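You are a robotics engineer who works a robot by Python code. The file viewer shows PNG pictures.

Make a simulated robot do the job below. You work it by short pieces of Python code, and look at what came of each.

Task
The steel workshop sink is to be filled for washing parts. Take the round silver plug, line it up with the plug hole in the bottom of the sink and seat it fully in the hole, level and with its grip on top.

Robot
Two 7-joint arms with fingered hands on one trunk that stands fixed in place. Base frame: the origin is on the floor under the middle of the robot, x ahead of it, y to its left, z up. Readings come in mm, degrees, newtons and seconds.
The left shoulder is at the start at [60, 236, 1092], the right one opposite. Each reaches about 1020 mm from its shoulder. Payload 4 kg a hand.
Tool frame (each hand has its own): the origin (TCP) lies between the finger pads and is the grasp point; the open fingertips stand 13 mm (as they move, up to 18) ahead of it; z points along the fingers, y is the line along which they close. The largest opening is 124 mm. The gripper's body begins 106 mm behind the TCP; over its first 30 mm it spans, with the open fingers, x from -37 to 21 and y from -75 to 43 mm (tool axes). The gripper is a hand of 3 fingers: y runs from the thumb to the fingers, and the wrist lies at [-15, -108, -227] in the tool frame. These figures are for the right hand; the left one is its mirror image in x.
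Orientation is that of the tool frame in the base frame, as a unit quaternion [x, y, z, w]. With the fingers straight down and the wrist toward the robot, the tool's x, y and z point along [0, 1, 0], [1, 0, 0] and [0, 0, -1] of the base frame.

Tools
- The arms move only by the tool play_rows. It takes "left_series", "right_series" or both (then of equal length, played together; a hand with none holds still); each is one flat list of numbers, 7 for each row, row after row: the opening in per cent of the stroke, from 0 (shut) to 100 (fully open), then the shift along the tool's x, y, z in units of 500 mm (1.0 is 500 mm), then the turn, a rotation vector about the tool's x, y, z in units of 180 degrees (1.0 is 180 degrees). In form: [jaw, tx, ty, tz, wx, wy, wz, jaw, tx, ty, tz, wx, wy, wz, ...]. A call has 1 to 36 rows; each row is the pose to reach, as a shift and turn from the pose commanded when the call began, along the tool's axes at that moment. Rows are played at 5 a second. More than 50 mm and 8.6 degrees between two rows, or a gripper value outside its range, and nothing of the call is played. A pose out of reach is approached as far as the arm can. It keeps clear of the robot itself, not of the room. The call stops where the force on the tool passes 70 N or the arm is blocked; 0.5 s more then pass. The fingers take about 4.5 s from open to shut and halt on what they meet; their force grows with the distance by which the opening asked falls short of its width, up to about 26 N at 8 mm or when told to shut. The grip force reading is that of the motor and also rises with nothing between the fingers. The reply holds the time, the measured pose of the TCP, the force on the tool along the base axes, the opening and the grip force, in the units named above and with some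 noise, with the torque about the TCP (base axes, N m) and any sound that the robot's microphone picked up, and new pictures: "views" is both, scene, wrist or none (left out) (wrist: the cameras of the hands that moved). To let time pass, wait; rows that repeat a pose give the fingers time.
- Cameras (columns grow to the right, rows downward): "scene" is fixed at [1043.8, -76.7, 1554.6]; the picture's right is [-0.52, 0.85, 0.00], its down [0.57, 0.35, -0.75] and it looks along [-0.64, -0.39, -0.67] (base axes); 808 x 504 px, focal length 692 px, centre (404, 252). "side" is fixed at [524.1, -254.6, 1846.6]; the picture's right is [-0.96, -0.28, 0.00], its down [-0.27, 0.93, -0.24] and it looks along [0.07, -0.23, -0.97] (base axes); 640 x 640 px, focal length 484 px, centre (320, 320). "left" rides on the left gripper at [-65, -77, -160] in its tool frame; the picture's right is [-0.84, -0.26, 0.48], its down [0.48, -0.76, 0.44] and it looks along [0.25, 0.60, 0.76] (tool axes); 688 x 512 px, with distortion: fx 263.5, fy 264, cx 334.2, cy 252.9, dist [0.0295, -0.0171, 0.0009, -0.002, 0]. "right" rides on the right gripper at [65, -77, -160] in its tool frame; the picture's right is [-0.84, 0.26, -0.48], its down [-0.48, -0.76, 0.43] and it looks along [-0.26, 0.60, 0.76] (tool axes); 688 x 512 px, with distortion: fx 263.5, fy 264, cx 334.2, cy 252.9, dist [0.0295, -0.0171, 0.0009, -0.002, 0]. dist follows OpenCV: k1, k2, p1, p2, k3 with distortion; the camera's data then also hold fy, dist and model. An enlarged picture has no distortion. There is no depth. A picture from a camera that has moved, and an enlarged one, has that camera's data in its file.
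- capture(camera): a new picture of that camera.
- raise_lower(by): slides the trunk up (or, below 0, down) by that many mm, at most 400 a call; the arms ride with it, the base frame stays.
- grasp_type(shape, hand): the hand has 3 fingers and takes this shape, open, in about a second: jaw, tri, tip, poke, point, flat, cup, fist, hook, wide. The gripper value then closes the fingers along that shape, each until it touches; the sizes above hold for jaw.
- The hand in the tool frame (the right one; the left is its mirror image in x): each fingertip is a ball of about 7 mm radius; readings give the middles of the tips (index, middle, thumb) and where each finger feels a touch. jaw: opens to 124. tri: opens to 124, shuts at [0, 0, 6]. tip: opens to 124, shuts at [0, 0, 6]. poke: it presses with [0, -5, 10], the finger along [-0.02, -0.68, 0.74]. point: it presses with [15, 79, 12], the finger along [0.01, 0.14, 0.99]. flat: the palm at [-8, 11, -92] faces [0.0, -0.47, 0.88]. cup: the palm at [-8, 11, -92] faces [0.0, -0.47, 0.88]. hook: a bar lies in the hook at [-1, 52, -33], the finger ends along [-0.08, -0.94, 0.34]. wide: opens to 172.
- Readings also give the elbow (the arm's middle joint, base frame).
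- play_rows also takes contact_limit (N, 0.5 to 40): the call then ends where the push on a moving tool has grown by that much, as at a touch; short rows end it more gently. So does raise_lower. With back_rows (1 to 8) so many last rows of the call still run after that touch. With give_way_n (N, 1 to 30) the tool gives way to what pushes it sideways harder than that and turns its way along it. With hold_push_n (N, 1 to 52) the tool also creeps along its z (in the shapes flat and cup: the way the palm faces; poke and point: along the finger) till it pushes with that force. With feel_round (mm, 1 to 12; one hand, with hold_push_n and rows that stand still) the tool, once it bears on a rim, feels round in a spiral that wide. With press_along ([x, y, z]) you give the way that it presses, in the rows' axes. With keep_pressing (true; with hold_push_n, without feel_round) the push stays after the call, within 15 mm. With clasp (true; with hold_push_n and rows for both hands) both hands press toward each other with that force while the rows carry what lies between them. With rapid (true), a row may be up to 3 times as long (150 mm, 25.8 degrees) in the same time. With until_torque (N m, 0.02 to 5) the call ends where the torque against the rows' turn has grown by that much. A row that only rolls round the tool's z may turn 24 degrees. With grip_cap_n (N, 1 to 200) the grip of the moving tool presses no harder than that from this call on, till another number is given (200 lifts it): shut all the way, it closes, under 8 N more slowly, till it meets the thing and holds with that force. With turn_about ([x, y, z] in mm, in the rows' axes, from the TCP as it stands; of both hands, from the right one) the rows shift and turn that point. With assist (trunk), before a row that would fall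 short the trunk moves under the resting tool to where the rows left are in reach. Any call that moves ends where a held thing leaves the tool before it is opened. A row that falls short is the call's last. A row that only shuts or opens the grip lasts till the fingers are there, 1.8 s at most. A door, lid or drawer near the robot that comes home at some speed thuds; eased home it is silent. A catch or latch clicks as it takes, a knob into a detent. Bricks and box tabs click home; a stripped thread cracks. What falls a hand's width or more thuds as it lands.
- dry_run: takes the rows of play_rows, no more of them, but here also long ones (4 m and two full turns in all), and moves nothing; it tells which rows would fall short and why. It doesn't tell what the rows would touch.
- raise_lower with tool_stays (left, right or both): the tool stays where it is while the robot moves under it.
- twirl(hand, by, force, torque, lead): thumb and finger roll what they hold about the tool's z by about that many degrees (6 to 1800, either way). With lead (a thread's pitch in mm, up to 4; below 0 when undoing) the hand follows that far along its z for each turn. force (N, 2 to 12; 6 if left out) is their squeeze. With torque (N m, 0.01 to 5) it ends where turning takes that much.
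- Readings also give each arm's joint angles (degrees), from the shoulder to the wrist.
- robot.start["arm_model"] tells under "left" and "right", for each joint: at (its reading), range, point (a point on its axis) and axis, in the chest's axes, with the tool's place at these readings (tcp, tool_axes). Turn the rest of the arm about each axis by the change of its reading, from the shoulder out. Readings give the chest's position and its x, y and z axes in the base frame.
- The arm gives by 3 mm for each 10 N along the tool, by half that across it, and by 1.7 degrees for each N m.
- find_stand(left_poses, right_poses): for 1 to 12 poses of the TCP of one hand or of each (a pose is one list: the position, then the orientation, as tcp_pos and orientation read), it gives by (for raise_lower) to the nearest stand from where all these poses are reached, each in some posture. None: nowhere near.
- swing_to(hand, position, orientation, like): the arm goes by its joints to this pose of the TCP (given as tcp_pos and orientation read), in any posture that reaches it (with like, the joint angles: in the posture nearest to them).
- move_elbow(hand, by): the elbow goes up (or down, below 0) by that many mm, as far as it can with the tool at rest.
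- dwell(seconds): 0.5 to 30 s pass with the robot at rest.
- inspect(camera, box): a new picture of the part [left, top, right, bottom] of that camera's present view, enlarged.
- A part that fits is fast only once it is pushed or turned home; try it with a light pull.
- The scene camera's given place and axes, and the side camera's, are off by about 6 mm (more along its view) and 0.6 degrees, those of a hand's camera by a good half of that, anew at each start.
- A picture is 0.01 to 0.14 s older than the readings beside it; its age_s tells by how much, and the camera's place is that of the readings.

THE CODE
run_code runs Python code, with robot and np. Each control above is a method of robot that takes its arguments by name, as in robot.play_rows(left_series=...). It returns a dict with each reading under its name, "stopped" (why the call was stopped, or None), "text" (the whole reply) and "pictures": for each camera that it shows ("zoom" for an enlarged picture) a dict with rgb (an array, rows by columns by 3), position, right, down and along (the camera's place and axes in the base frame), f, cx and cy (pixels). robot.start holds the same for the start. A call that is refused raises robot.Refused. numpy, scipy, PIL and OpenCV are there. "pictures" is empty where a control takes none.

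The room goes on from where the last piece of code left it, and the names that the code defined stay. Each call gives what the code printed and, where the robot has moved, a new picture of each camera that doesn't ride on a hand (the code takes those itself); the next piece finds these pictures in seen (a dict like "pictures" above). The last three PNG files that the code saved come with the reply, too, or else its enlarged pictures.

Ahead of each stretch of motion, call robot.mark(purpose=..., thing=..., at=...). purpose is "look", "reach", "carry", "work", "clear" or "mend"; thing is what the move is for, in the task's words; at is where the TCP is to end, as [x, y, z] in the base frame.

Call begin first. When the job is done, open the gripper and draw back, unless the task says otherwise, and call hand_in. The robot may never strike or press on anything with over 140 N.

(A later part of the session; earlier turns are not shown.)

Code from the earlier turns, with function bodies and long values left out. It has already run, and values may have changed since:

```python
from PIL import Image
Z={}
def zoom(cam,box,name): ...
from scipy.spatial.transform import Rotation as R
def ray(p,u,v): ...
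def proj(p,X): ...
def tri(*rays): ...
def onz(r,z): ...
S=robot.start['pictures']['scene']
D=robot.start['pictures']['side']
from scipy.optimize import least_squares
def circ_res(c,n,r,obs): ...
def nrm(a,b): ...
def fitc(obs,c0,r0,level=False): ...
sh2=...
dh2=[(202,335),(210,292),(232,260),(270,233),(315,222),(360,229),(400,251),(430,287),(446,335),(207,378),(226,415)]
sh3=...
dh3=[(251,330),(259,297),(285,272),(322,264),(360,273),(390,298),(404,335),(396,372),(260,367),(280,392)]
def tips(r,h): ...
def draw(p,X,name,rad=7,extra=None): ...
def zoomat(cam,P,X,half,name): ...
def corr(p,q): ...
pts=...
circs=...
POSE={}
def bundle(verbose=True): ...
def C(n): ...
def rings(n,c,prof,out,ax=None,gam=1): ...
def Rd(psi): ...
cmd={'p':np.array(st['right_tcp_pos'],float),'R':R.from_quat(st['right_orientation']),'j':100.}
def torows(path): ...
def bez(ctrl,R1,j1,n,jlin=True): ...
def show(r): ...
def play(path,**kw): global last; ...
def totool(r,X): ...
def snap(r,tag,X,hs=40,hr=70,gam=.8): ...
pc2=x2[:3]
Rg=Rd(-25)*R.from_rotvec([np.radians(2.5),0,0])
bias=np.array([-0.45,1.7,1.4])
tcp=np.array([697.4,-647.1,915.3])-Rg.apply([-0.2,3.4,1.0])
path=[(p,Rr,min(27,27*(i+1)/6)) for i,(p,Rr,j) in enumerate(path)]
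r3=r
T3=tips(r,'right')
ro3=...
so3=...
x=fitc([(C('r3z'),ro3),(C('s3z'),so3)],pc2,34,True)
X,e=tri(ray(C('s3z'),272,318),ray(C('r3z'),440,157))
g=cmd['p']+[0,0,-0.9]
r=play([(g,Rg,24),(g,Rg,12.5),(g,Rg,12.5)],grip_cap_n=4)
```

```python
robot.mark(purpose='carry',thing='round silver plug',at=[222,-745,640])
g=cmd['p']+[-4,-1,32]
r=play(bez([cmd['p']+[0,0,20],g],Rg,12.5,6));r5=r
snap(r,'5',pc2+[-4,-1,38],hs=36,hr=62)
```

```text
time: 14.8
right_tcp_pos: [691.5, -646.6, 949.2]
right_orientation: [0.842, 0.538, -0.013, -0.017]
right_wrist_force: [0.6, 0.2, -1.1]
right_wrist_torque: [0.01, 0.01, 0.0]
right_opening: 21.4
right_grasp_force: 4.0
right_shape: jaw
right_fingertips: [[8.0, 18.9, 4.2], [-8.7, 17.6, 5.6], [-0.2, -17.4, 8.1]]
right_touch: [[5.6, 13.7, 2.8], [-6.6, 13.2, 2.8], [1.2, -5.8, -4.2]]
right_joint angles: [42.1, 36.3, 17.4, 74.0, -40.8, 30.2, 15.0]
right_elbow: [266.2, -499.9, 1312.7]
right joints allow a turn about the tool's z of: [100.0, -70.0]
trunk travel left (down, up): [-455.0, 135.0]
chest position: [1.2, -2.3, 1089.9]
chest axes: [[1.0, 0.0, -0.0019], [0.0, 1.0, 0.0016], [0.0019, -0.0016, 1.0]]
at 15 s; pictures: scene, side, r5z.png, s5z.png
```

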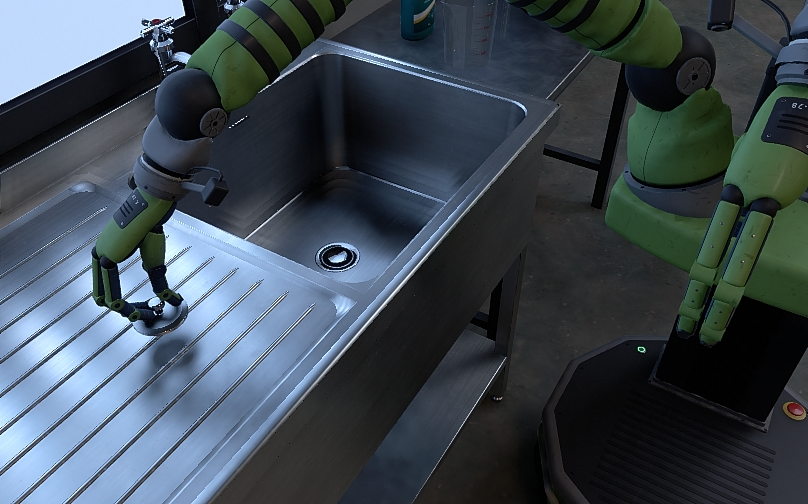

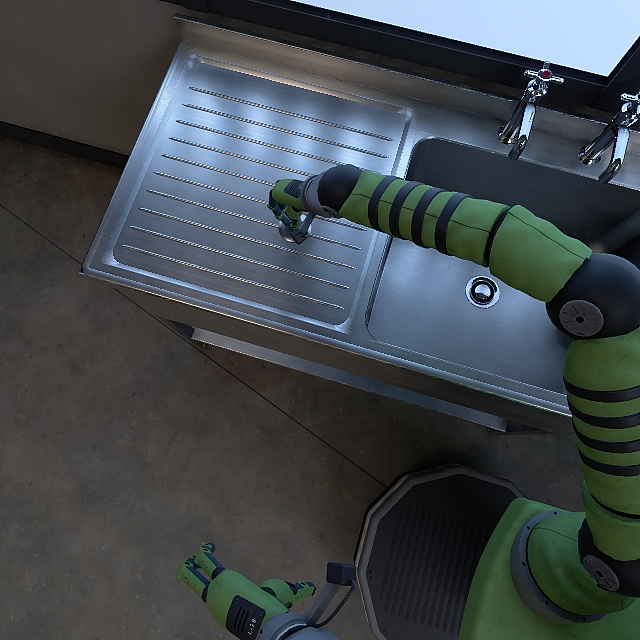

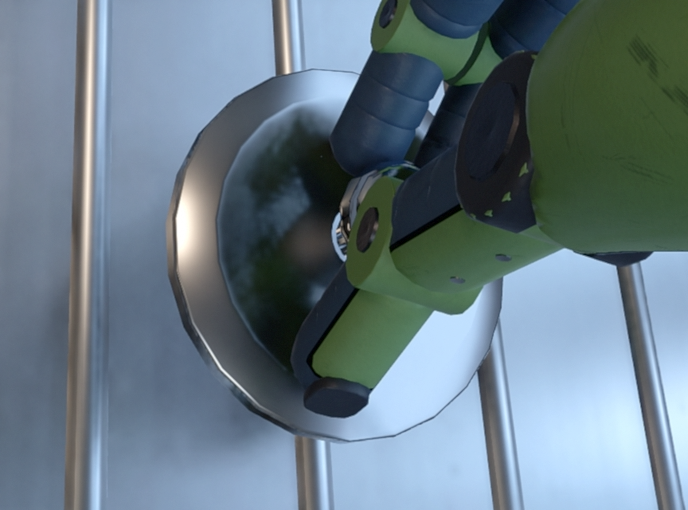

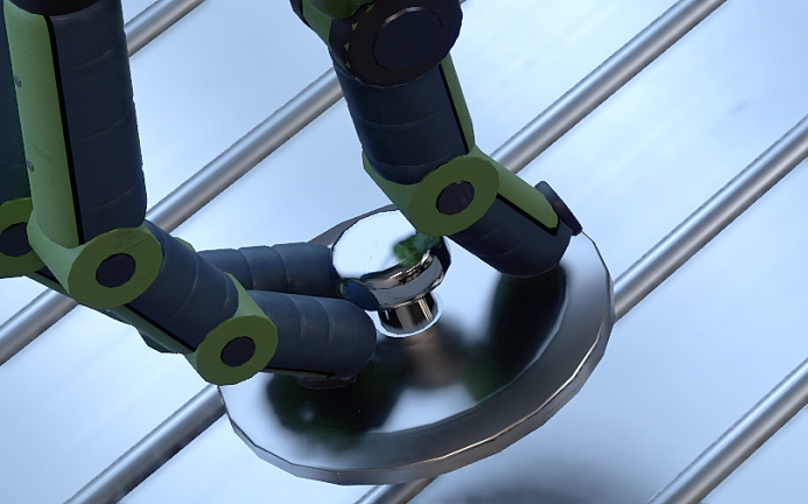

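```python
ro5=[(357,73),(315,69),(274,77),(235,98),(202,134),(181,178),(174,228),(178,280),(196,329),(226,376),(264,412),(349,441),(393,435),(434,416),(468,384),(491,342),(502,295)]
so5=[(221,388),(230,420),(258,448),(299,464),(350,470),(408,467),(466,449),(520,422),(565,384),(597,342),(612,300),(608,262),(584,232),(345,222)]
x=fitc([(C('r5z'),ro5),(C('s5z'),so5)],pc2+[-4,-1,32],34)
Rm=R.from_quat(r5['right_orientation'])
ct=totool(r5,x[:3]);nt=Rm.inv().apply(nrm(*x[4:]));print(ct,nt)
rings('r5z',x[:3],[(34,0),(27.5,3),(5.5,4)],'a.png',ax=R.align_vectors([nrm(*x[4:])],[[0,0,1]])[0].as_matrix())
rings('s5z',x[:3],[(34,0),(27.5,3),(5.5,4),(9.7,17.3),(8,22)],'b.png',ax=R.align_vectors([nrm(*x[4:])],[[0,0,1]])[0].as_matrix())
dh_b=[(152,325),(159,280),(181,240),(214,207),(158,375),(176,415),(207,452),(245,482),(290,499),(337,505),(383,499),(426,479),(462,448),(486,407),(497,360)]
circs['hole']['obs'].append(('d_hole2',dh_b))
Q=bundle()
```

```text
c [ 696.4  -648.43  930.88] r 33.57 tilt [ 0.75 -1.36] rms 0.52
[ 0.46  5.99 18.08] [-0.02 -0.02 -1.  ]
s_tr [-0.59 -0.17]
s_tr [-1.06  0.02]
s_tr [-0.04 -0.02]
d_tr [-0.6  -0.09]
d_tr [0.6  1.47]
d_tl [0.22 0.25]
d_tl [ 0.69 -0.44]
s_tl [0.25 0.42]
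s_tl [0.1  0.39]
r_tf [0.37 0.02]
r_tf [ 0.39 -0.09]
r_tt [-1.08  0.56]
s1 [ 0.18 -0.  ]
d1 [-0.19  0.22]
r1f [ 0.04 -0.37]
a1 [ 553.79 -520.14  892.27] [ 0.44 -0.08 -0.38 -0.26  0.12  0.19]
a2 [ 553.57 -565.24  892.27] [ 0.27  0.07 -0.04 -0.12  0.18 -0.02]
a3 [ 553.69 -610.27  892.24] [ 0.19  0.01 -0.07 -0.19]
a4 [ 553.61 -655.37  892.26] [ 0.1  -0.04 -0.07 -0.08]
a10 [ 553.69 -925.92  892.08] [ 0.    0.24  0.15 -0.05]
a9 [ 553.77 -880.97  892.18] [ 0.    0.07  0.04 -0.02]
a8 [ 553.63 -835.72  892.17] [ 0.04  0.09  0.04 -0.05]
a7 [ 553.88 -790.47  892.26] [ 0.04 -0.05 -0.05 -0.03]
a6 [ 553.75 -745.51  892.23] [ 0.   -0.02 -0.01  0.  ]
b1 [1042.32 -521.3   888.11] [-0.11  0.07  0.13  0.02]
b2 [1042.2  -566.4   888.39] [-0.1   0.05  0.11  0.02]
b3 [1042.14 -611.67  888.34] [ 0.11 -0.06 -0.12 -0.03]
b4 [1042.12 -656.59  888.54] [ 0.24 -0.12 -0.26 -0.08]
plug s_plug2 rms 0.28 mean -0.06
plug d_plug rms 0.29 mean 0.08
plug l_plug rms 0.26 mean -0.03
plug r1f rms 0.22 mean -0.01
plug [ 741.2  -596.12  899.2    33.92] [ 0.48 -0.42] sd [0.42 0.6  0.89]
hole s_hole rms 0.28 mean 0.10
hole d_hole rms 0.42 mean 0.08
hole r_hole rms 0.17 mean -0.03
hole d_hole2 rms 0.40 mean -0.16
hole [ 222.69 -744.39  617.08   45.82] [0.01 0.01] sd [1.42 1.85 2.59]
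[[-0.94 -3.28  4.38  0.19 -0.15  0.22]
 [ 1.5  -4.07  1.47  0.05 -0.23 -0.2 ]
 [-2.25  1.05  2.88 -0.06 -0.22 -0.27]
 [-0.75 -0.61  3.28  0.06 -0.1   0.04]]
cost 22.78762107769617 266
at 15 s; pictures: a.png, b.png
```

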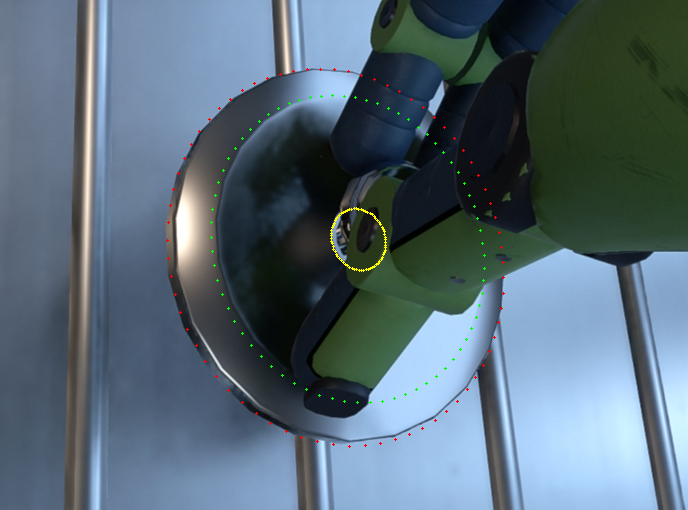

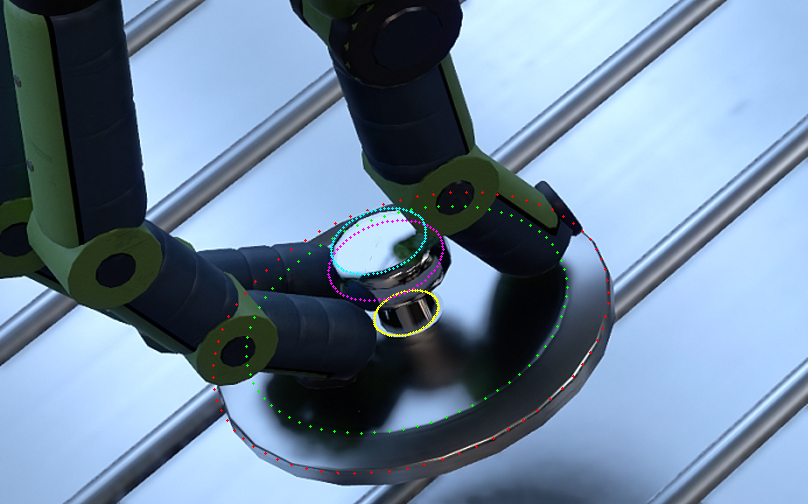

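```python
hc=np.array(circs['hole']['x'][:3])
Rh=Rd(-50)*R.from_rotvec([np.radians(4.3),0,0])
ct=np.array([0.4,5.9,18.1])
tcp=hc+[0,0,36]-Rh.apply(ct);print(tcp)
g=tcp-np.array([0,1.7,1.5])
path=bez([(500,-690,1000),(235,-738,1040),(g[0],g[1],900),g],Rh,12.5,28)
P=np.array([p[0] for p in path]);print(P[::2],np.linalg.norm(np.diff(P,axis=0),axis=1).max())
d=robot.dry_run(right_series=torows(path))['text'];print(d)
assert d.startswith('every') and P[P[:,0]>415][:,2].min()>945
robot.mark(purpose='carry',thing='round silver plug',at=[float(tcp[0]),float(tcp[1]),640.])
r=play(path);r6=r
snap(r,'6',hc+[0,0,18],hs=42,hr=85)
Image.fromarray(Z['r6']['rgb']).save('r6.png')
```

```text
[ 219.48 -741.18  671.57]
[[ 688.78 -648.66  946.89]
 [ 671.96 -652.31  951.5 ]
 [ 639.   -659.33  959.91]
 [ 591.26 -669.24  970.55]
 [ 530.78 -681.51  980.93]
 [ 460.34 -695.5   987.25]
 [ 383.96 -710.44  983.23]
 [ 309.81 -724.84  958.13]
 [ 256.   -735.36  903.82]
 [ 231.17 -740.34  836.61]
 [ 222.52 -742.17  774.7 ]
 [ 220.05 -742.73  724.86]
 [ 219.53 -742.87  690.13]
 [ 219.48 -742.88  672.32]] 39.98577893056216
every row is in reach
right fingertips at the last pose, as now bent (base frame): [[238.0, -751.0, 665.0], [224.0, -761.0, 665.0], [208.0, -729.0, 665.0]]
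time: 21.5
right_tcp_pos: [219.3, -743.0, 671.3]
right_orientation: [0.939, 0.342, -0.012, -0.035]
right_wrist_force: [0.3, 0.3, 0.6]
right_wrist_torque: [0.0, -0.03, -0.02]
right_opening: 20.3
right_grasp_force: 4.3
right_shape: jaw
right_fingertips: [[8.0, 18.9, 4.2], [-9.4, 19.3, 5.5], [-0.2, -17.4, 8.1]]
right_touch: [[6.5, 13.5, 4.2], [-5.2, 12.8, 4.2], [1.0, -7.4, -3.4]]
right_joint angles: [113.2, 47.8, 43.3, 113.0, 21.2, -20.0, -71.2]
right_elbow: [-37.2, -600.8, 1217.7]
right joints allow a turn about the tool's z of: [360.0, -190.0]
trunk travel left (down, up): [-455.0, 135.0]
chest position: [1.0, -1.3, 1090.2]
chest axes: [[1.0, 0.0, -0.0007], [0.0, 1.0, 0.0019], [0.0007, -0.0019, 1.0]]
at 21 s; pictures: scene, side, r6z.png, s6z.png, r6.png
```

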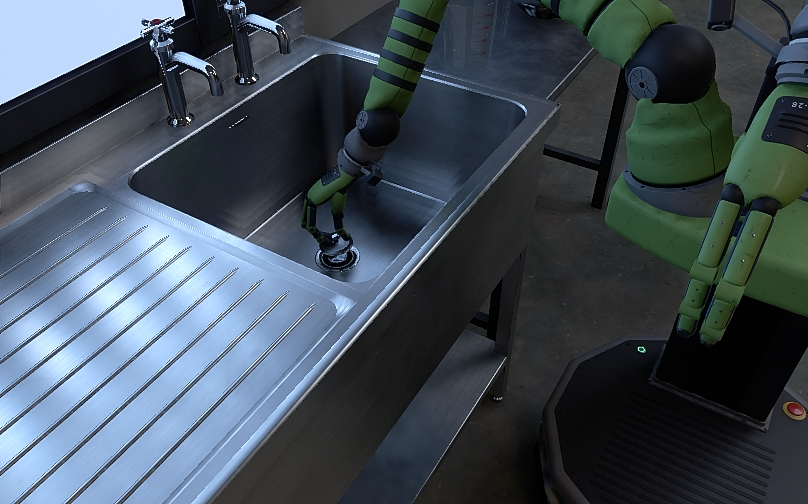

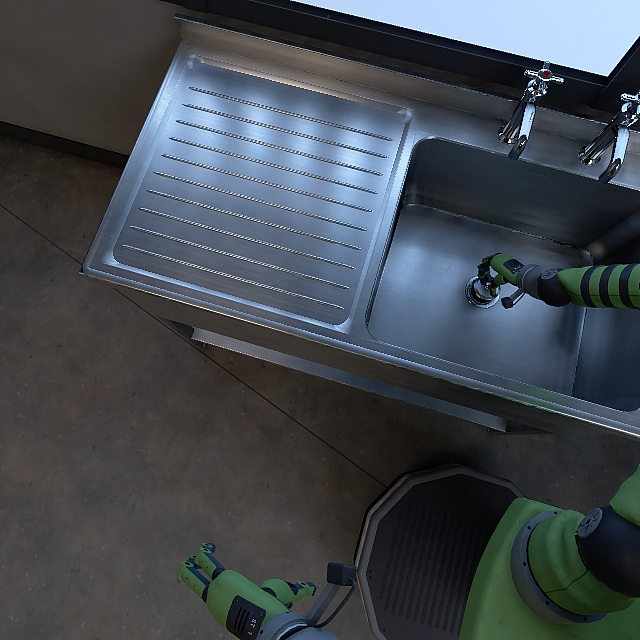

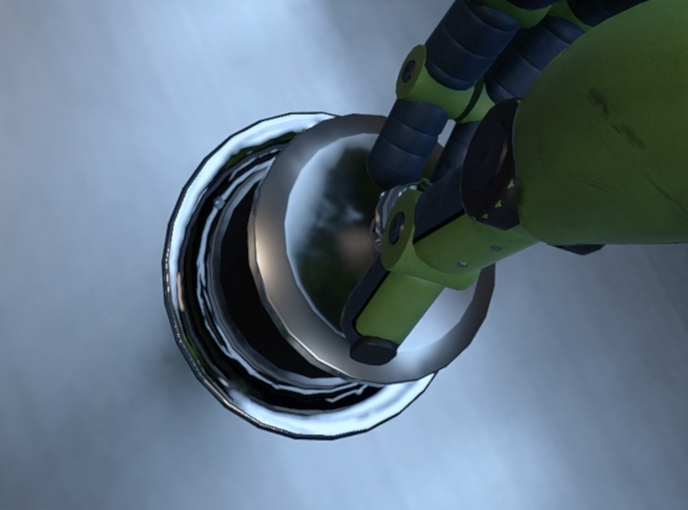

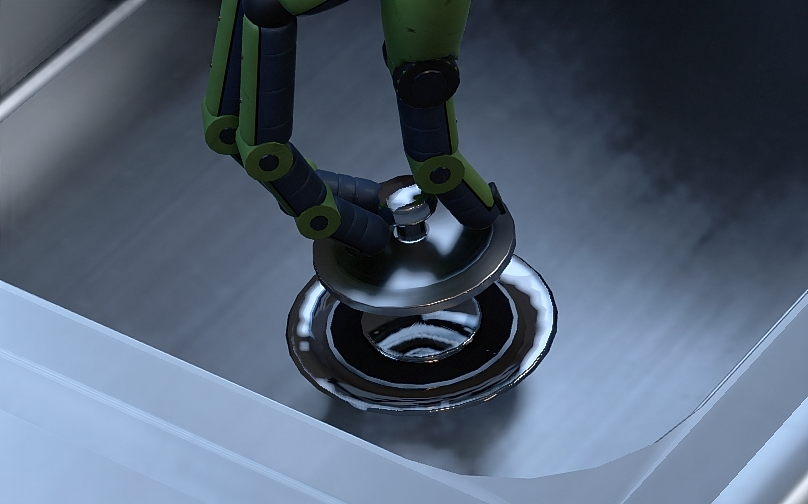

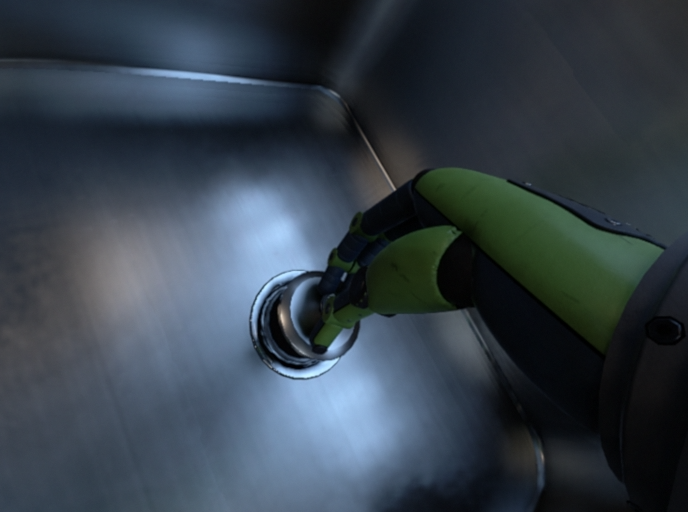

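```python
def zs(cam,P,X,h,n,tag=None,gam=.6):
    zoomat(cam,P,X,h,n)
    if tag: POSE[n]=tag
    Image.fromarray((255*(Z[n]['rgb']/255.)**gam).astype(np.uint8)).save(n+'.png')
zs('scene',S,hc+[0,0,22],25,'s6')
zs('side',D,hc+[0,0,15],24,'d6')
zs('right',Z['r6'],hc+[0,0,5],60,'r6b','6')
```

```text
at 21 s; pictures: s6.png, d6.png, r6b.png
```

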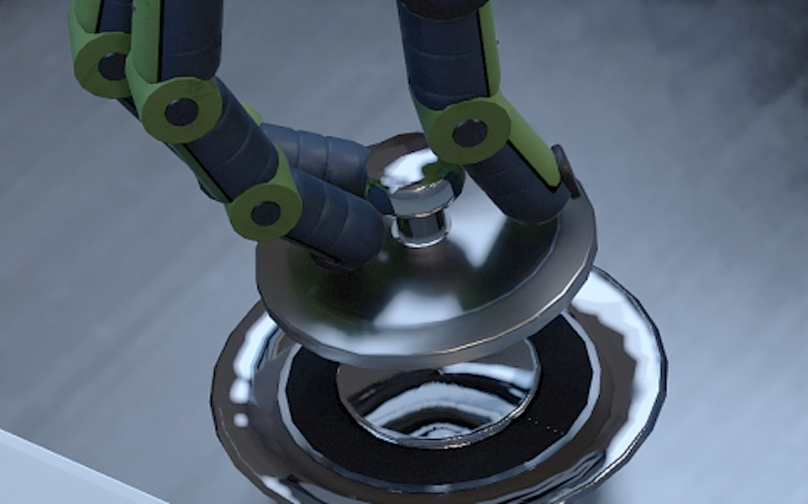

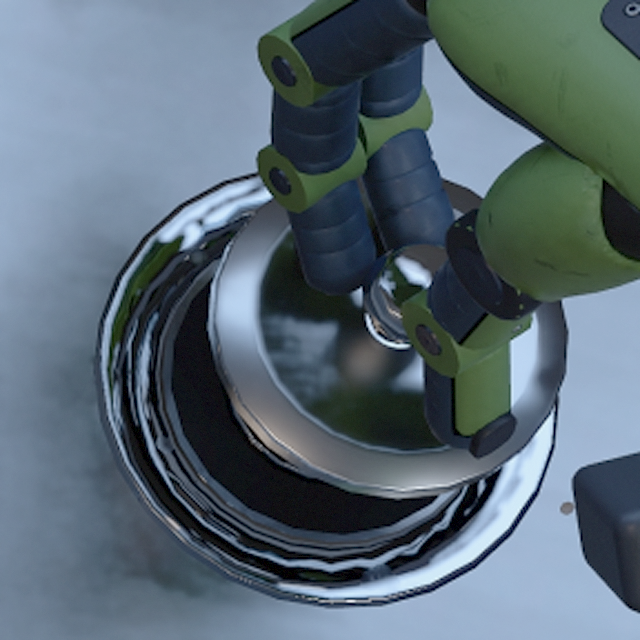

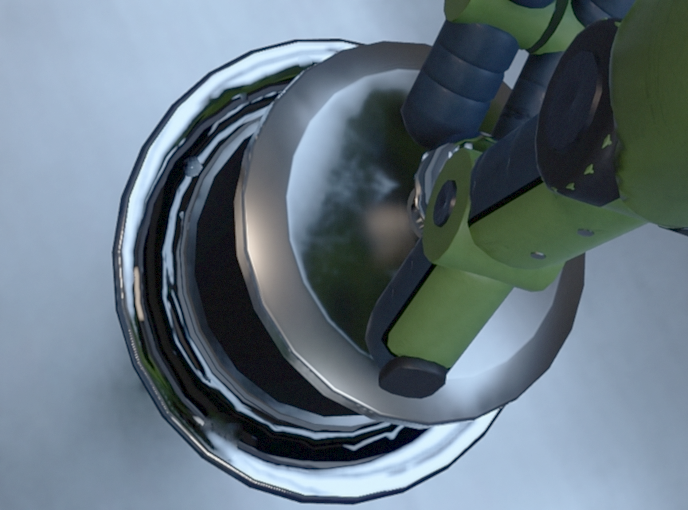

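```python
rh6=[(343,39),(296,39),(250,50),(207,73),(170,106),(141,148),(120,198),(112,254),(116,312),(133,366),(162,415),(201,457),(248,485),(299,502),(352,504),(402,492),(447,469),(484,433)]
circs['hole']['obs'].append(('r6b',rh6))
rp6=[(385,41),(343,48),(303,69),(272,104),(251,149),(243,200),(247,253),(264,305),(293,352),(331,390),(375,413),(421,425),(468,420),(512,402),(549,368),(573,324),(584,275)]
sp6=[(257,245),(257,281),(274,314),(306,338),(350,353),(402,358),(455,351),(507,332),(552,305),(583,270),(596,235),(592,205)]
dp6=[(252,217),(229,252),(216,293),(216,337),(228,382),(251,421),(285,455),(327,479),(373,491),(420,492),(465,483),(506,461),(540,429),(559,389),(567,345),(562,305),(470,190)]
circs['held']=dict(x=[223,-745,653,34,0,0],obs=[('r6b',rp6),('s6',sp6),('d6',dp6)],tilt=10)
pts['ip6']=[('s6',469,133),('d6',427,340),('r6b',445,203)]
pts['stem6']=[('s6',422,229),('d6',393,322)]
Q=bundle()
hx=np.array(circs['held']['x']);hc=np.array(circs['hole']['x'][:3])
print(totool(r6,hx[:3]),R.from_quat(r6['right_orientation']).inv().apply(nrm(*hx[4:])))
ax=R.align_vectors([nrm(*hx[4:])],[[0,0,1]])[0].as_matrix()
for n in ['s6','d6','r6b']: rings(n,hx[:3],[(34,0),(27.5,3),(5.5,4),(9.7,17.3),(8,22)],n+'_o.png',ax=ax,gam=.6)
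```

```text
s_tr [-0.61 -0.1 ]
s_tr [-1.08  0.08]
s_tr [-0.15  0.14]
d_tr [-0.71 -0.15]
d_tr [0.34 1.31]
d_tl [0.66 0.11]
d_tl [ 0.99 -0.77]
s_tl [0.27 0.31]
s_tl [0.11 0.27]
r_tf [0.38 0.01]
r_tf [ 0.44 -0.1 ]
r_tt [-1.14  0.84]
s1 [ 0.14 -0.06]
d1 [-0.31  0.25]
r1f [ 0.07 -0.42]
a1 [ 554.02 -520.11  892.51] [ 0.47 -0.03 -0.33 -0.31  0.11  0.16]
a2 [ 553.83 -565.21  892.52] [ 0.31  0.13 -0.   -0.14  0.22 -0.04]
a3 [ 553.95 -610.2   892.48] [ 0.22  0.05 -0.05 -0.22]
a4 [ 553.89 -655.28  892.5 ] [ 0.12 -0.01 -0.06 -0.11]
a10 [ 554.12 -925.72  892.35] [ 0.02  0.21  0.12 -0.06]
a9 [ 554.17 -880.78  892.45] [ 0.02  0.05  0.02 -0.03]
a8 [ 554.01 -835.55  892.44] [ 0.06  0.08  0.02 -0.07]
a7 [ 554.24 -790.32  892.51] [ 0.06 -0.06 -0.06 -0.04]
a6 [ 554.08 -745.37  892.48] [ 0.02 -0.01 -0.02 -0.02]
b1 [1042.22 -521.1   888.41] [-0.09  0.06  0.11  0.02]
b2 [1042.14 -566.19  888.67] [-0.09  0.05  0.1   0.02]
b3 [1042.13 -611.46  888.62] [ 0.1  -0.05 -0.11 -0.03]
b4 [1042.15 -656.37  888.81] [ 0.22 -0.11 -0.24 -0.07]
ip6 [ 224.84 -730.08  689.28] [-0.14 -0.1  -0.06  0.03 -0.08  0.12]
stem6 [ 223.77 -744.78  657.57] [-0.13 -0.03  0.02  0.13]
plug s_plug2 rms 0.29 mean -0.05
plug d_plug rms 0.29 mean 0.07
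plug l_plug rms 0.26 mean -0.03
plug r1f rms 0.22 mean 0.00
plug [ 741.28 -596.05  899.38   33.9 ] [ 0.45 -0.39] sd [0.41 0.58 0.84]
hole s_hole rms 0.29 mean 0.10
hole d_hole rms 0.44 mean 0.14
hole r_hole rms 0.16 mean -0.03
hole d_hole2 rms 0.39 mean -0.21
hole r6b rms 0.14 mean -0.00
hole [ 223.47 -744.57  617.22   45.78] [0.01 0.01] sd [0.64 0.89 1.3 ]
held r6b rms 0.21 mean -0.09
held s6 rms 0.18 mean 0.03
held d6 rms 0.33 mean 0.07
held [ 223.03 -745.05  653.27   33.78] [ 2.28 -3.49] sd [0.62 0.89 1.28]
[[-0.32 -3.65  4.64  0.17 -0.19  0.23]
 [ 2.01 -3.41  2.19  0.1  -0.26 -0.22]
 [-2.38  1.46  2.39  0.02 -0.17 -0.29]
 [-0.78 -0.61  3.2   0.06 -0.1   0.03]]
cost 27.82227334892975 348
[ 1.51  5.29 17.69] [-0.01 -0.   -1.  ]
at 21 s; pictures: s6_o.png, d6_o.png, r6b_o.png
```

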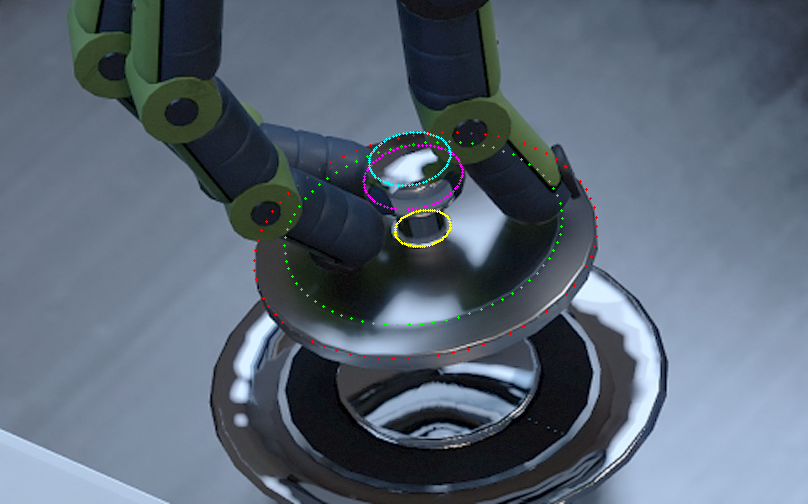

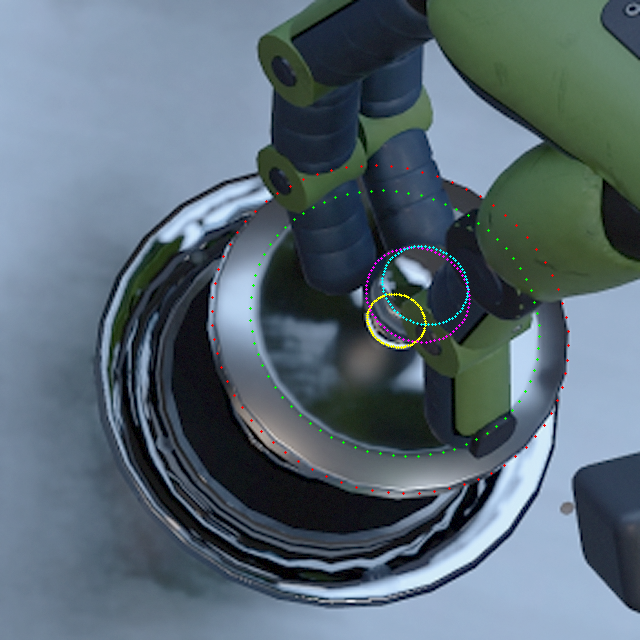

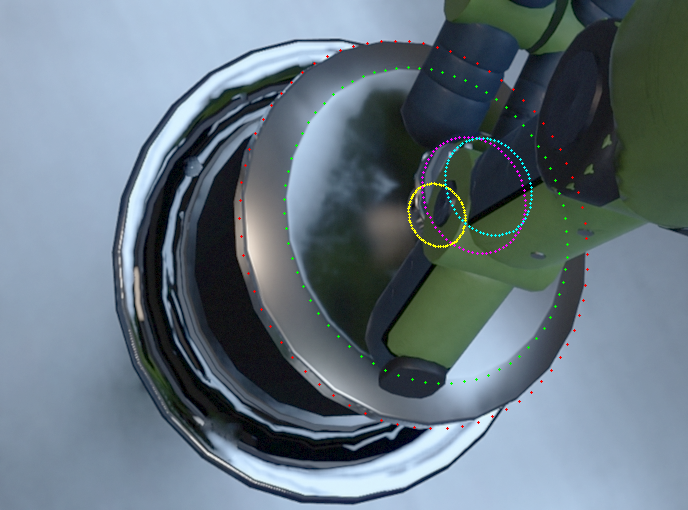

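```python
n_now=nrm(*np.radians([1.85,-2.9]))
dR=R.align_vectors([[0,0,1]],[n_now])[0]
ct=totool(r6,hx[:3])
c0=cmd['p']+cmd['R'].apply(ct);R0=cmd['R']
dxy=np.r_[hc[:2]-hx[:2],0]
dz=[2,6,10.5,15,18.5,21,23]+list(np.arange(24.5,40,1.5))
path=[]
for i,z in enumerate(dz):
    s=min(1,z/18.5);Rr=R.from_rotvec(dR.as_rotvec()*s)*R0
    path.append((c0+dxy*s-[0,0,z]-Rr.apply(ct),Rr,12.5))
robot.mark(purpose='carry',thing='round silver plug',at=[219,-742,640])
path7=path
r=play(path,contact_limit=3);r7=r
p=robot.capture(camera='right')['pictures']['right'];Z['r7']=p;POSE['r7']='7'
zs('scene',S,hc+[0,0,10],25,'s7')
zs('side',D,hc+[0,0,5],24,'d7')
zs('right',Z['r7'],hc+[0,0,3],68,'r7b','7')
```

```text
time: 25.2
right_tcp_pos: [219.6, -741.3, 638.6]
right_orientation: [0.94, 0.342, -0.008, -0.007]
right_wrist_force: [-0.4, 0.3, 0.9]
right_wrist_torque: [0.05, 0.02, -0.02]
right_opening: 20.2
right_grasp_force: 3.8
right_shape: jaw
right_fingertips: [[7.7, 18.8, 5.5], [-8.8, 18.4, 5.1], [-0.2, -17.4, 8.1]]
right_touch: [[5.5, 14.0, 3.0], [-6.8, 12.0, 2.9], [0.6, -6.8, -2.1]]
right_joint angles: [116.4, 56.0, 46.6, 112.2, 14.5, -25.8, -72.4]
right_elbow: [-67.3, -606.2, 1170.0]
right joints allow a turn about the tool's z of: [320.0, -200.0]
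trunk travel left (down, up): [-454.0, 136.0]
chest position: [0.5, -1.3, 1092.2]
chest axes: [[1.0, 0.0, -0.0006], [0.0, 1.0, 0.0018], [0.0006, -0.0018, 1.0]]
stopped in row 16 (right hand): the force on the tool changed by as much as was asked; the commanded pose now lies on the row's line, as far along as the tool got
at 25 s; pictures: scene, side, s7.png, d7.png, r7b.png
```

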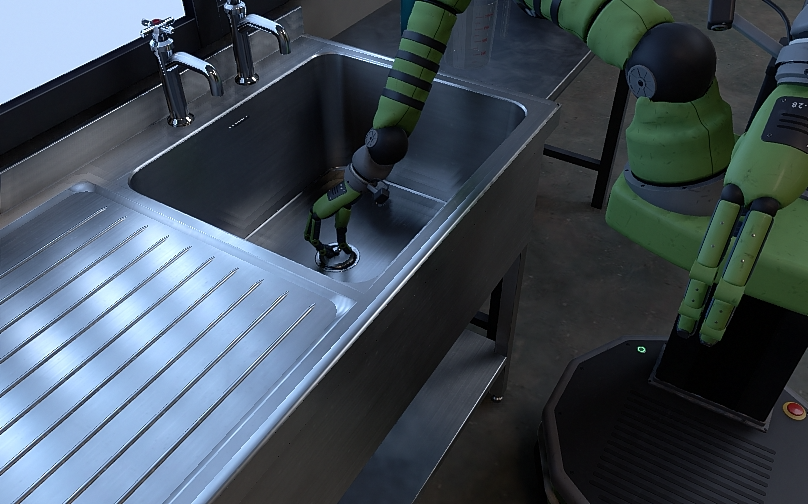

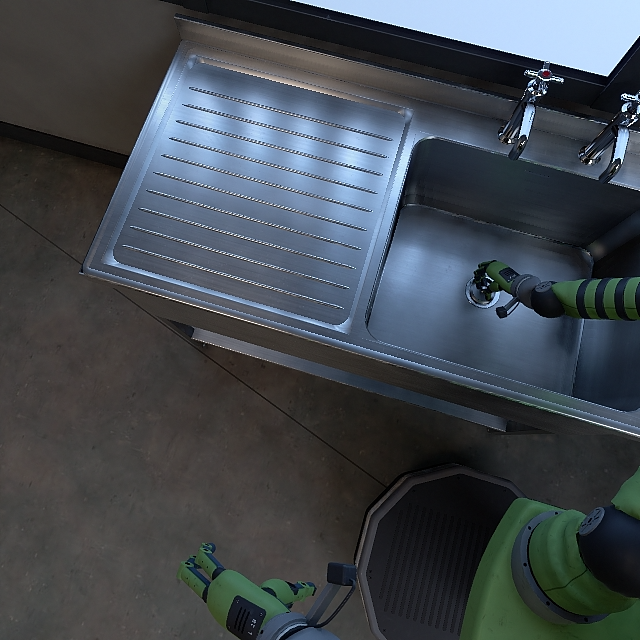

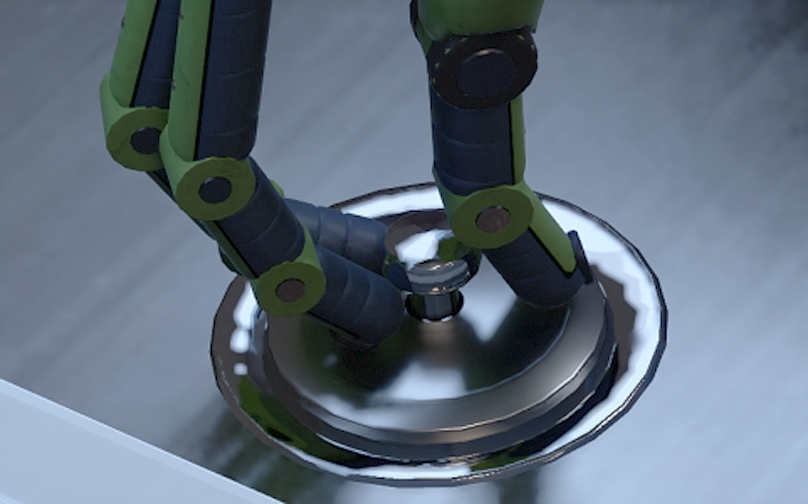

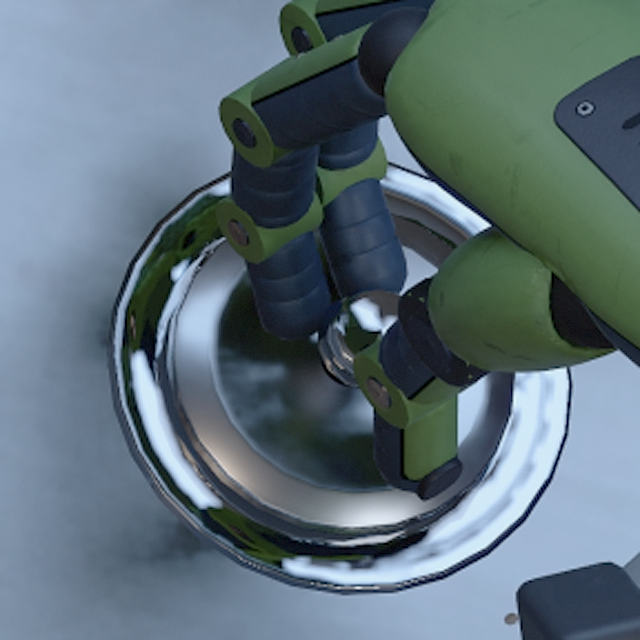

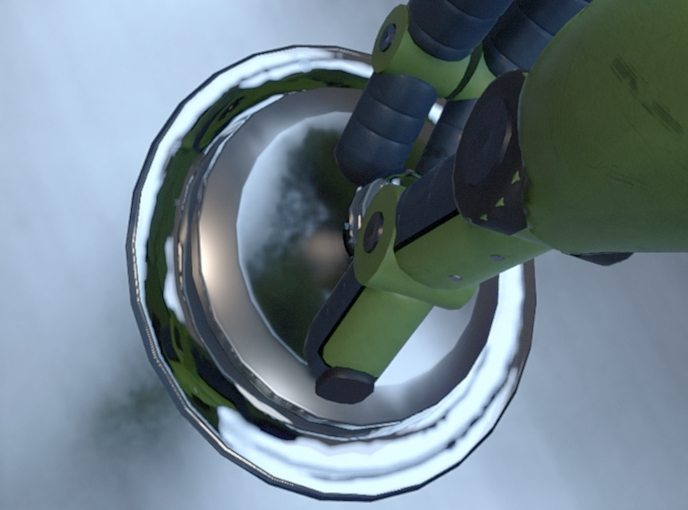

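```python
rp7=[(340,87),(297,91),(260,108),(229,137),(207,178),(198,224),(200,271),(214,318),(238,361),(272,397),(311,419),(354,427),(397,420),(436,403),(470,371),(491,329),(499,285)]
sp7=[(268,325),(271,358),(289,391),(323,418),(368,437),(420,445),(472,440),(523,423),(567,396),(596,362),(607,324),(602,290)]
dp7=[(213,256),(187,291),(173,332),(173,376),(184,420),(207,461),(241,495),(281,518),(326,529),(372,529),(416,518),(470,487),(497,450),(512,408),(514,375),(425,247)]
rh7=[(340,46),(294,44),(249,55),(207,78),(173,112),(148,155),(131,203),(126,255),(131,309),(148,362),(176,411),(216,453),(262,484),(313,500),(364,502),(414,490),(459,464),(496,425),(521,378),(535,325),(536,275)]
x=fitc([(C('r7b'),rp7),(C('s7'),sp7),(C('d7'),dp7)],hc,34);print(x[:3]-hc)
print(circ_res(hc,nrm(0,0),45.8,[(C('r7b'),rh7)]))
print('stem',tri(ray(C('s7'),434,304),ray(C('d7'),347,360))[0]-hc)
print(totool(r7,x[:3]))
fitc([(C('s_hole'),sh2),(C('d_hole'),dh2)],hc,32,True);fitc([(C('s_hole'),sh3),(C('d_hole'),dh3)],hc,20,True)
for n in ['s7','d7','r7b']: rings(n,np.r_[hc[:2],x[2]],[(34,0),(27.5,3),(5.5,4),(9.7,17.3),(8,22),(45.8,hc[2]-x[2])],n+'_o.png',gam=.6)
```

```text
c [ 224.42 -744.44  619.86] r 33.47 tilt [1.93 1.55] rms 0.82
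[0.96 0.13 2.65]
[ 0.96  1.02  0.75  0.54  0.16 -0.27 -0.2  -0.35 -0.28 -0.31 -0.34 -0.55 -0.54 -0.84 -1.06 -1.16 -1.13 -0.98 -0.74 -0.2   0.05]
stem [1.2  0.49 8.26]
[ 1.87  5.85 18.61]
c [ 223.45 -744.23  616.68] r 32.71 tilt [0. 0.] rms 0.50
c [ 223.69 -744.51  619.58] r 20.24 tilt [0. 0.] rms 0.18
at 25 s; pictures: s7_o.png, d7_o.png, r7b_o.png
```

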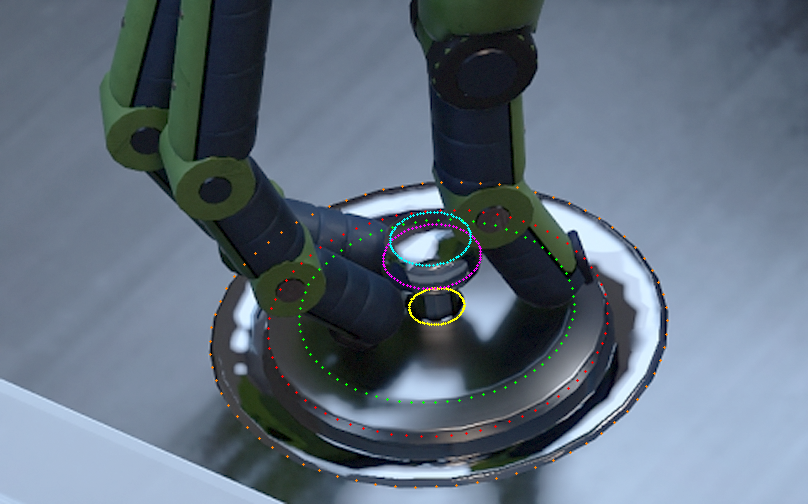

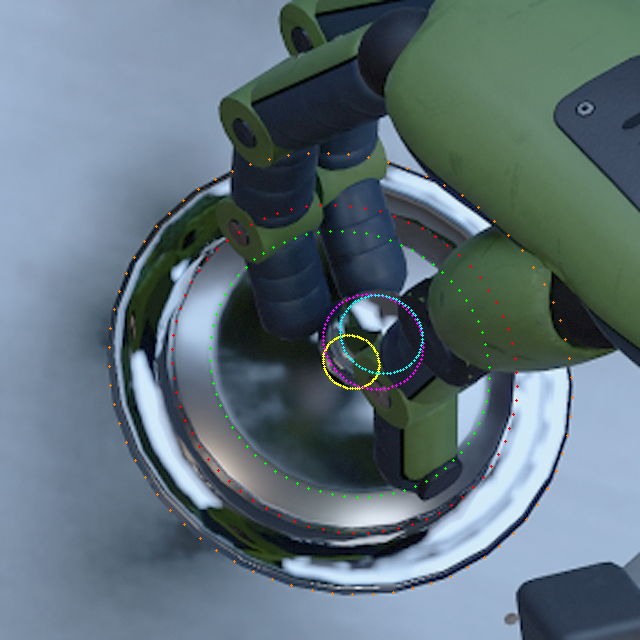

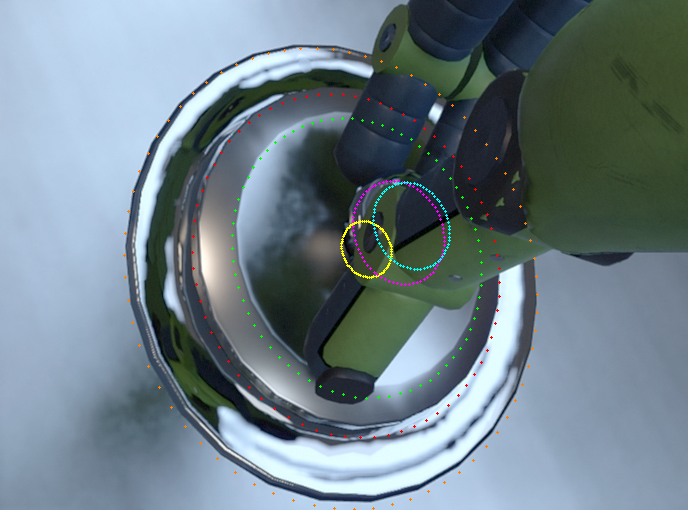

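```python
robot.mark(purpose='work',thing='round silver plug',at=[219.6,-741.3,636])
r=robot.play_rows(right_series=[12.5,0,0,0,0,0,0]*8,hold_push_n=15);show(r);r8=r
p=robot.capture(camera='right')['pictures']['right'];Z['r8']=p;POSE['r8']='8'
zs('scene',S,hc+[0,0,10],25,'s8')
zs('side',D,hc+[0,0,5],24,'d8')
zs('right',Z['r7'],hc+[0,0,3],68,'r8b','8')
```

```text
time: 26.9
right_tcp_pos: [220.5, -740.2, 636.6]
right_orientation: [0.94, 0.342, -0.005, -0.006]
right_wrist_force: [-0.7, 2.3, 13.8]
right_mean force: [-0.78, 1.77, 11.37]
right_wrist_torque: [0.06, 0.04, 0.0]
right_opening: 21.0
right_grasp_force: 4.0
right_shape: jaw
right_fingertips: [[7.7, 18.8, 5.5], [-8.8, 18.4, 5.1], [-1.1, -18.0, 7.5]]
right_touch: [[8.5, 16.6, 7.4], [-7.1, 13.1, 2.3], [0.4, -10.6, 2.8]]
right_joint angles: [116.2, 56.3, 46.5, 111.8, 14.0, -25.6, -72.2]
right_elbow: [-67.7, -609.1, 1166.2]
right joints allow a turn about the tool's z of: [320.0, -200.0]
trunk travel left (down, up): [-454.0, 136.0]
chest position: [-0.4, -1.2, 1094.0]
chest axes: [[1.0, 0.0, -0.0004], [0.0, 1.0, 0.0009], [0.0004, -0.0009, 1.0]]
at 27 s; pictures: scene, side, s8.png, d8.png, r8b.png
```

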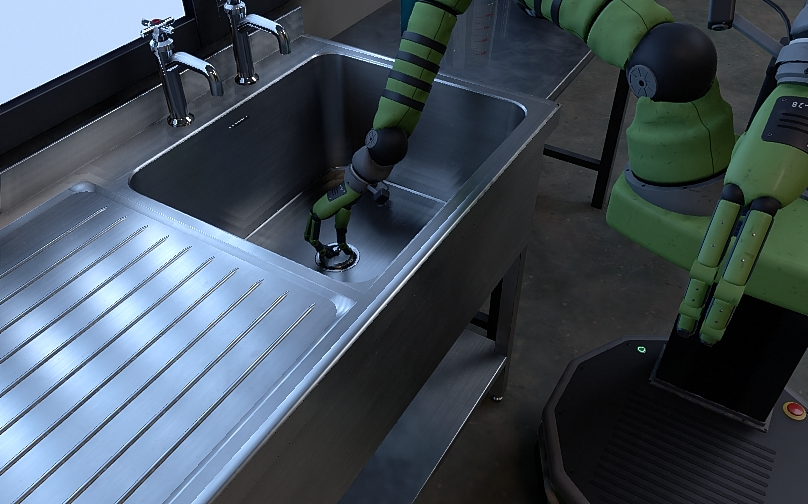

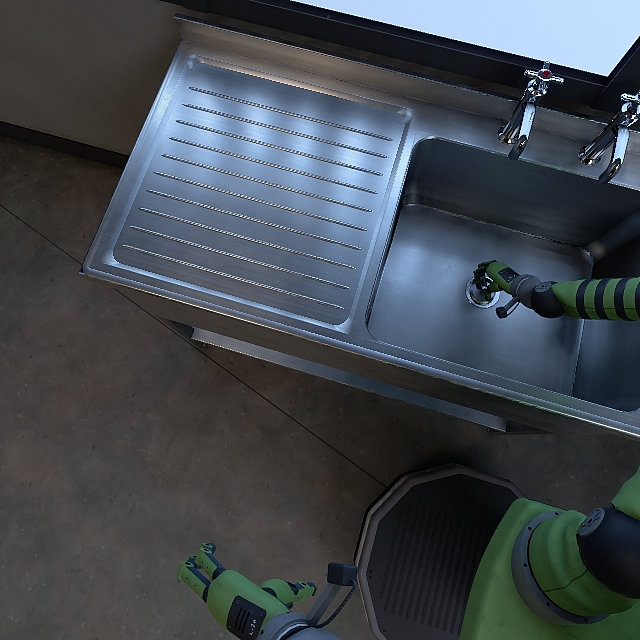

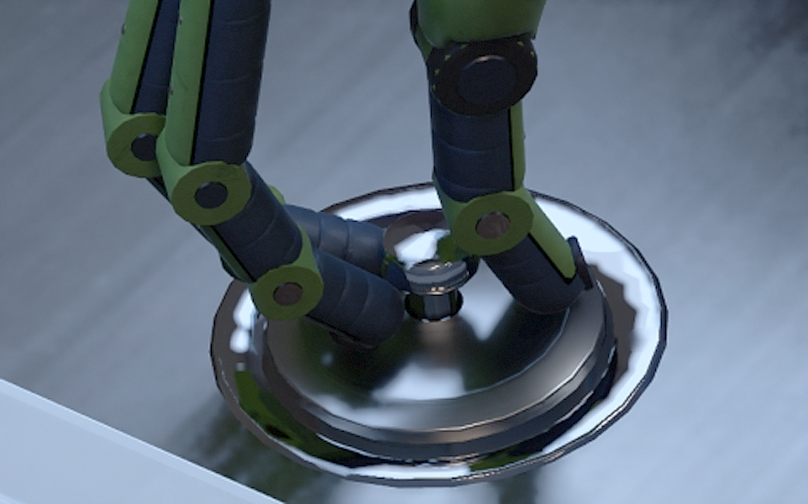

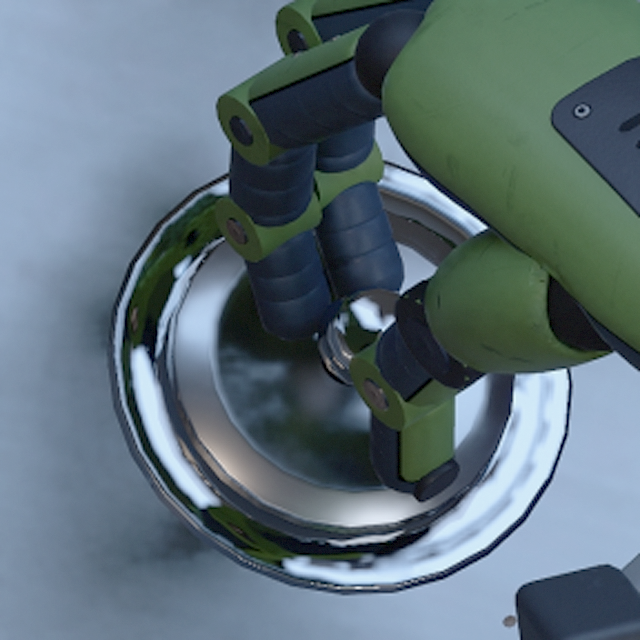

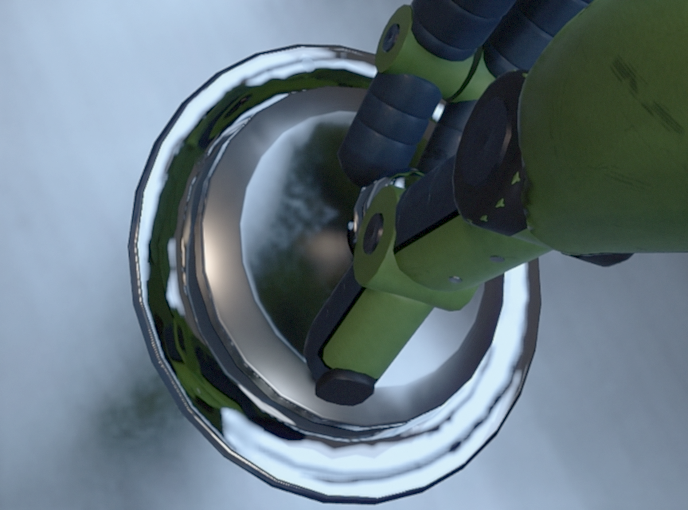

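```python
from scipy.ndimage import map_coordinates,gaussian_filter
def polar(n,c,z,r0=22,r1=50,p=None):
    p=p or C(n);a=np.radians(np.arange(0,360,.4));rr=np.arange(r0,r1,.1)
    X=np.stack([c[0]+np.outer(rr,np.cos(a)),c[1]+np.outer(rr,np.sin(a)),np.full((len(rr),len(a)),z)],-1)
    uv=proj(p,X.reshape(-1,3))
    im=np.stack([map_coordinates(p['rgb'][...,k].astype(float),[uv[:,1],uv[:,0]],order=1) for k in range(3)],-1).reshape(len(rr),len(a),3)
    im=(255*(im/255)**.55).astype(np.uint8)
    for q in (27.3,33.8,45.8): im[int((q-r0)*10),::6]=(255,0,0)
    return im
rh8=[(345,45),(298,44),(253,55),(211,78),(176,112),(150,155),(133,203),(128,255),(133,310),(150,364),(178,413),(218,456),(265,487),(316,503),(368,505),(419,493),(464,466),(501,426),(526,379),(540,326),(541,275)]
rp8=[(345,86),(302,90),(264,108),(232,138),(211,178),(202,224),(204,271),(218,318),(242,361),(276,398),(315,420),(358,428),(401,422),(441,404),(474,372),(496,329),(504,285)]
circs['hole']['obs'].append(('r8b',rh8))
circs['seated']=dict(x=[224,-744,621,34,0,0],obs=[('r8b',rp8),('s8',[(u-1,v) for u,v in sp7]),('d8',[(u-1,v) for u,v in dp7])],tilt=10)
import io,contextlib
b=io.StringIO()
with contextlib.redirect_stdout(b): Q=bundle()
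print('\n'.join(l for l in b.getvalue().split('\n') if l.startswith(('hole','seated','cost'))))
hc=np.array(circs['hole']['x'][:3]);sx=np.array(circs['seated']['x']);print(sx[:3]-hc)
def refit(n,pp):
    f=lambda t:np.r_[circ_res(hc,nrm(0,0),45.8,[(dict(C(n),position=C(n)['position']+t),pp)]),t*.05]
    t=least_squares(f,np.zeros(3)).x;print('shift',t);return dict(C(n),position=C(n)['position']+t)
Image.fromarray(np.vstack([polar('s8',hc,sx[2]),polar('d8',hc,sx[2]),polar('r8b',hc,sx[2],p=refit('r8b',rh8))])).save('pol.png')
```

```text
hole s_hole rms 0.31 mean 0.11
hole d_hole rms 0.50 mean 0.24
hole r_hole rms 0.15 mean -0.04
hole d_hole2 rms 0.41 mean -0.26
hole r6b rms 0.12 mean 0.06
hole r8b rms 0.45 mean -0.08
hole [ 223.67 -744.88  616.92   45.77] [0.   0.01] sd [0.56 0.83 1.15]
seated r8b rms 0.57 mean -0.07
seated s8 rms 0.40 mean 0.33
seated d8 rms 0.66 mean -0.17
seated [ 224.16 -745.2   618.32   33.64] [1.02 0.48] sd [0.58 0.87 1.23]
cost 49.157153866511976 422
[ 0.49 -0.32  1.4 ]
shift [-0.41  0.3   1.11]
at 27 s; pictures: pol.png
```

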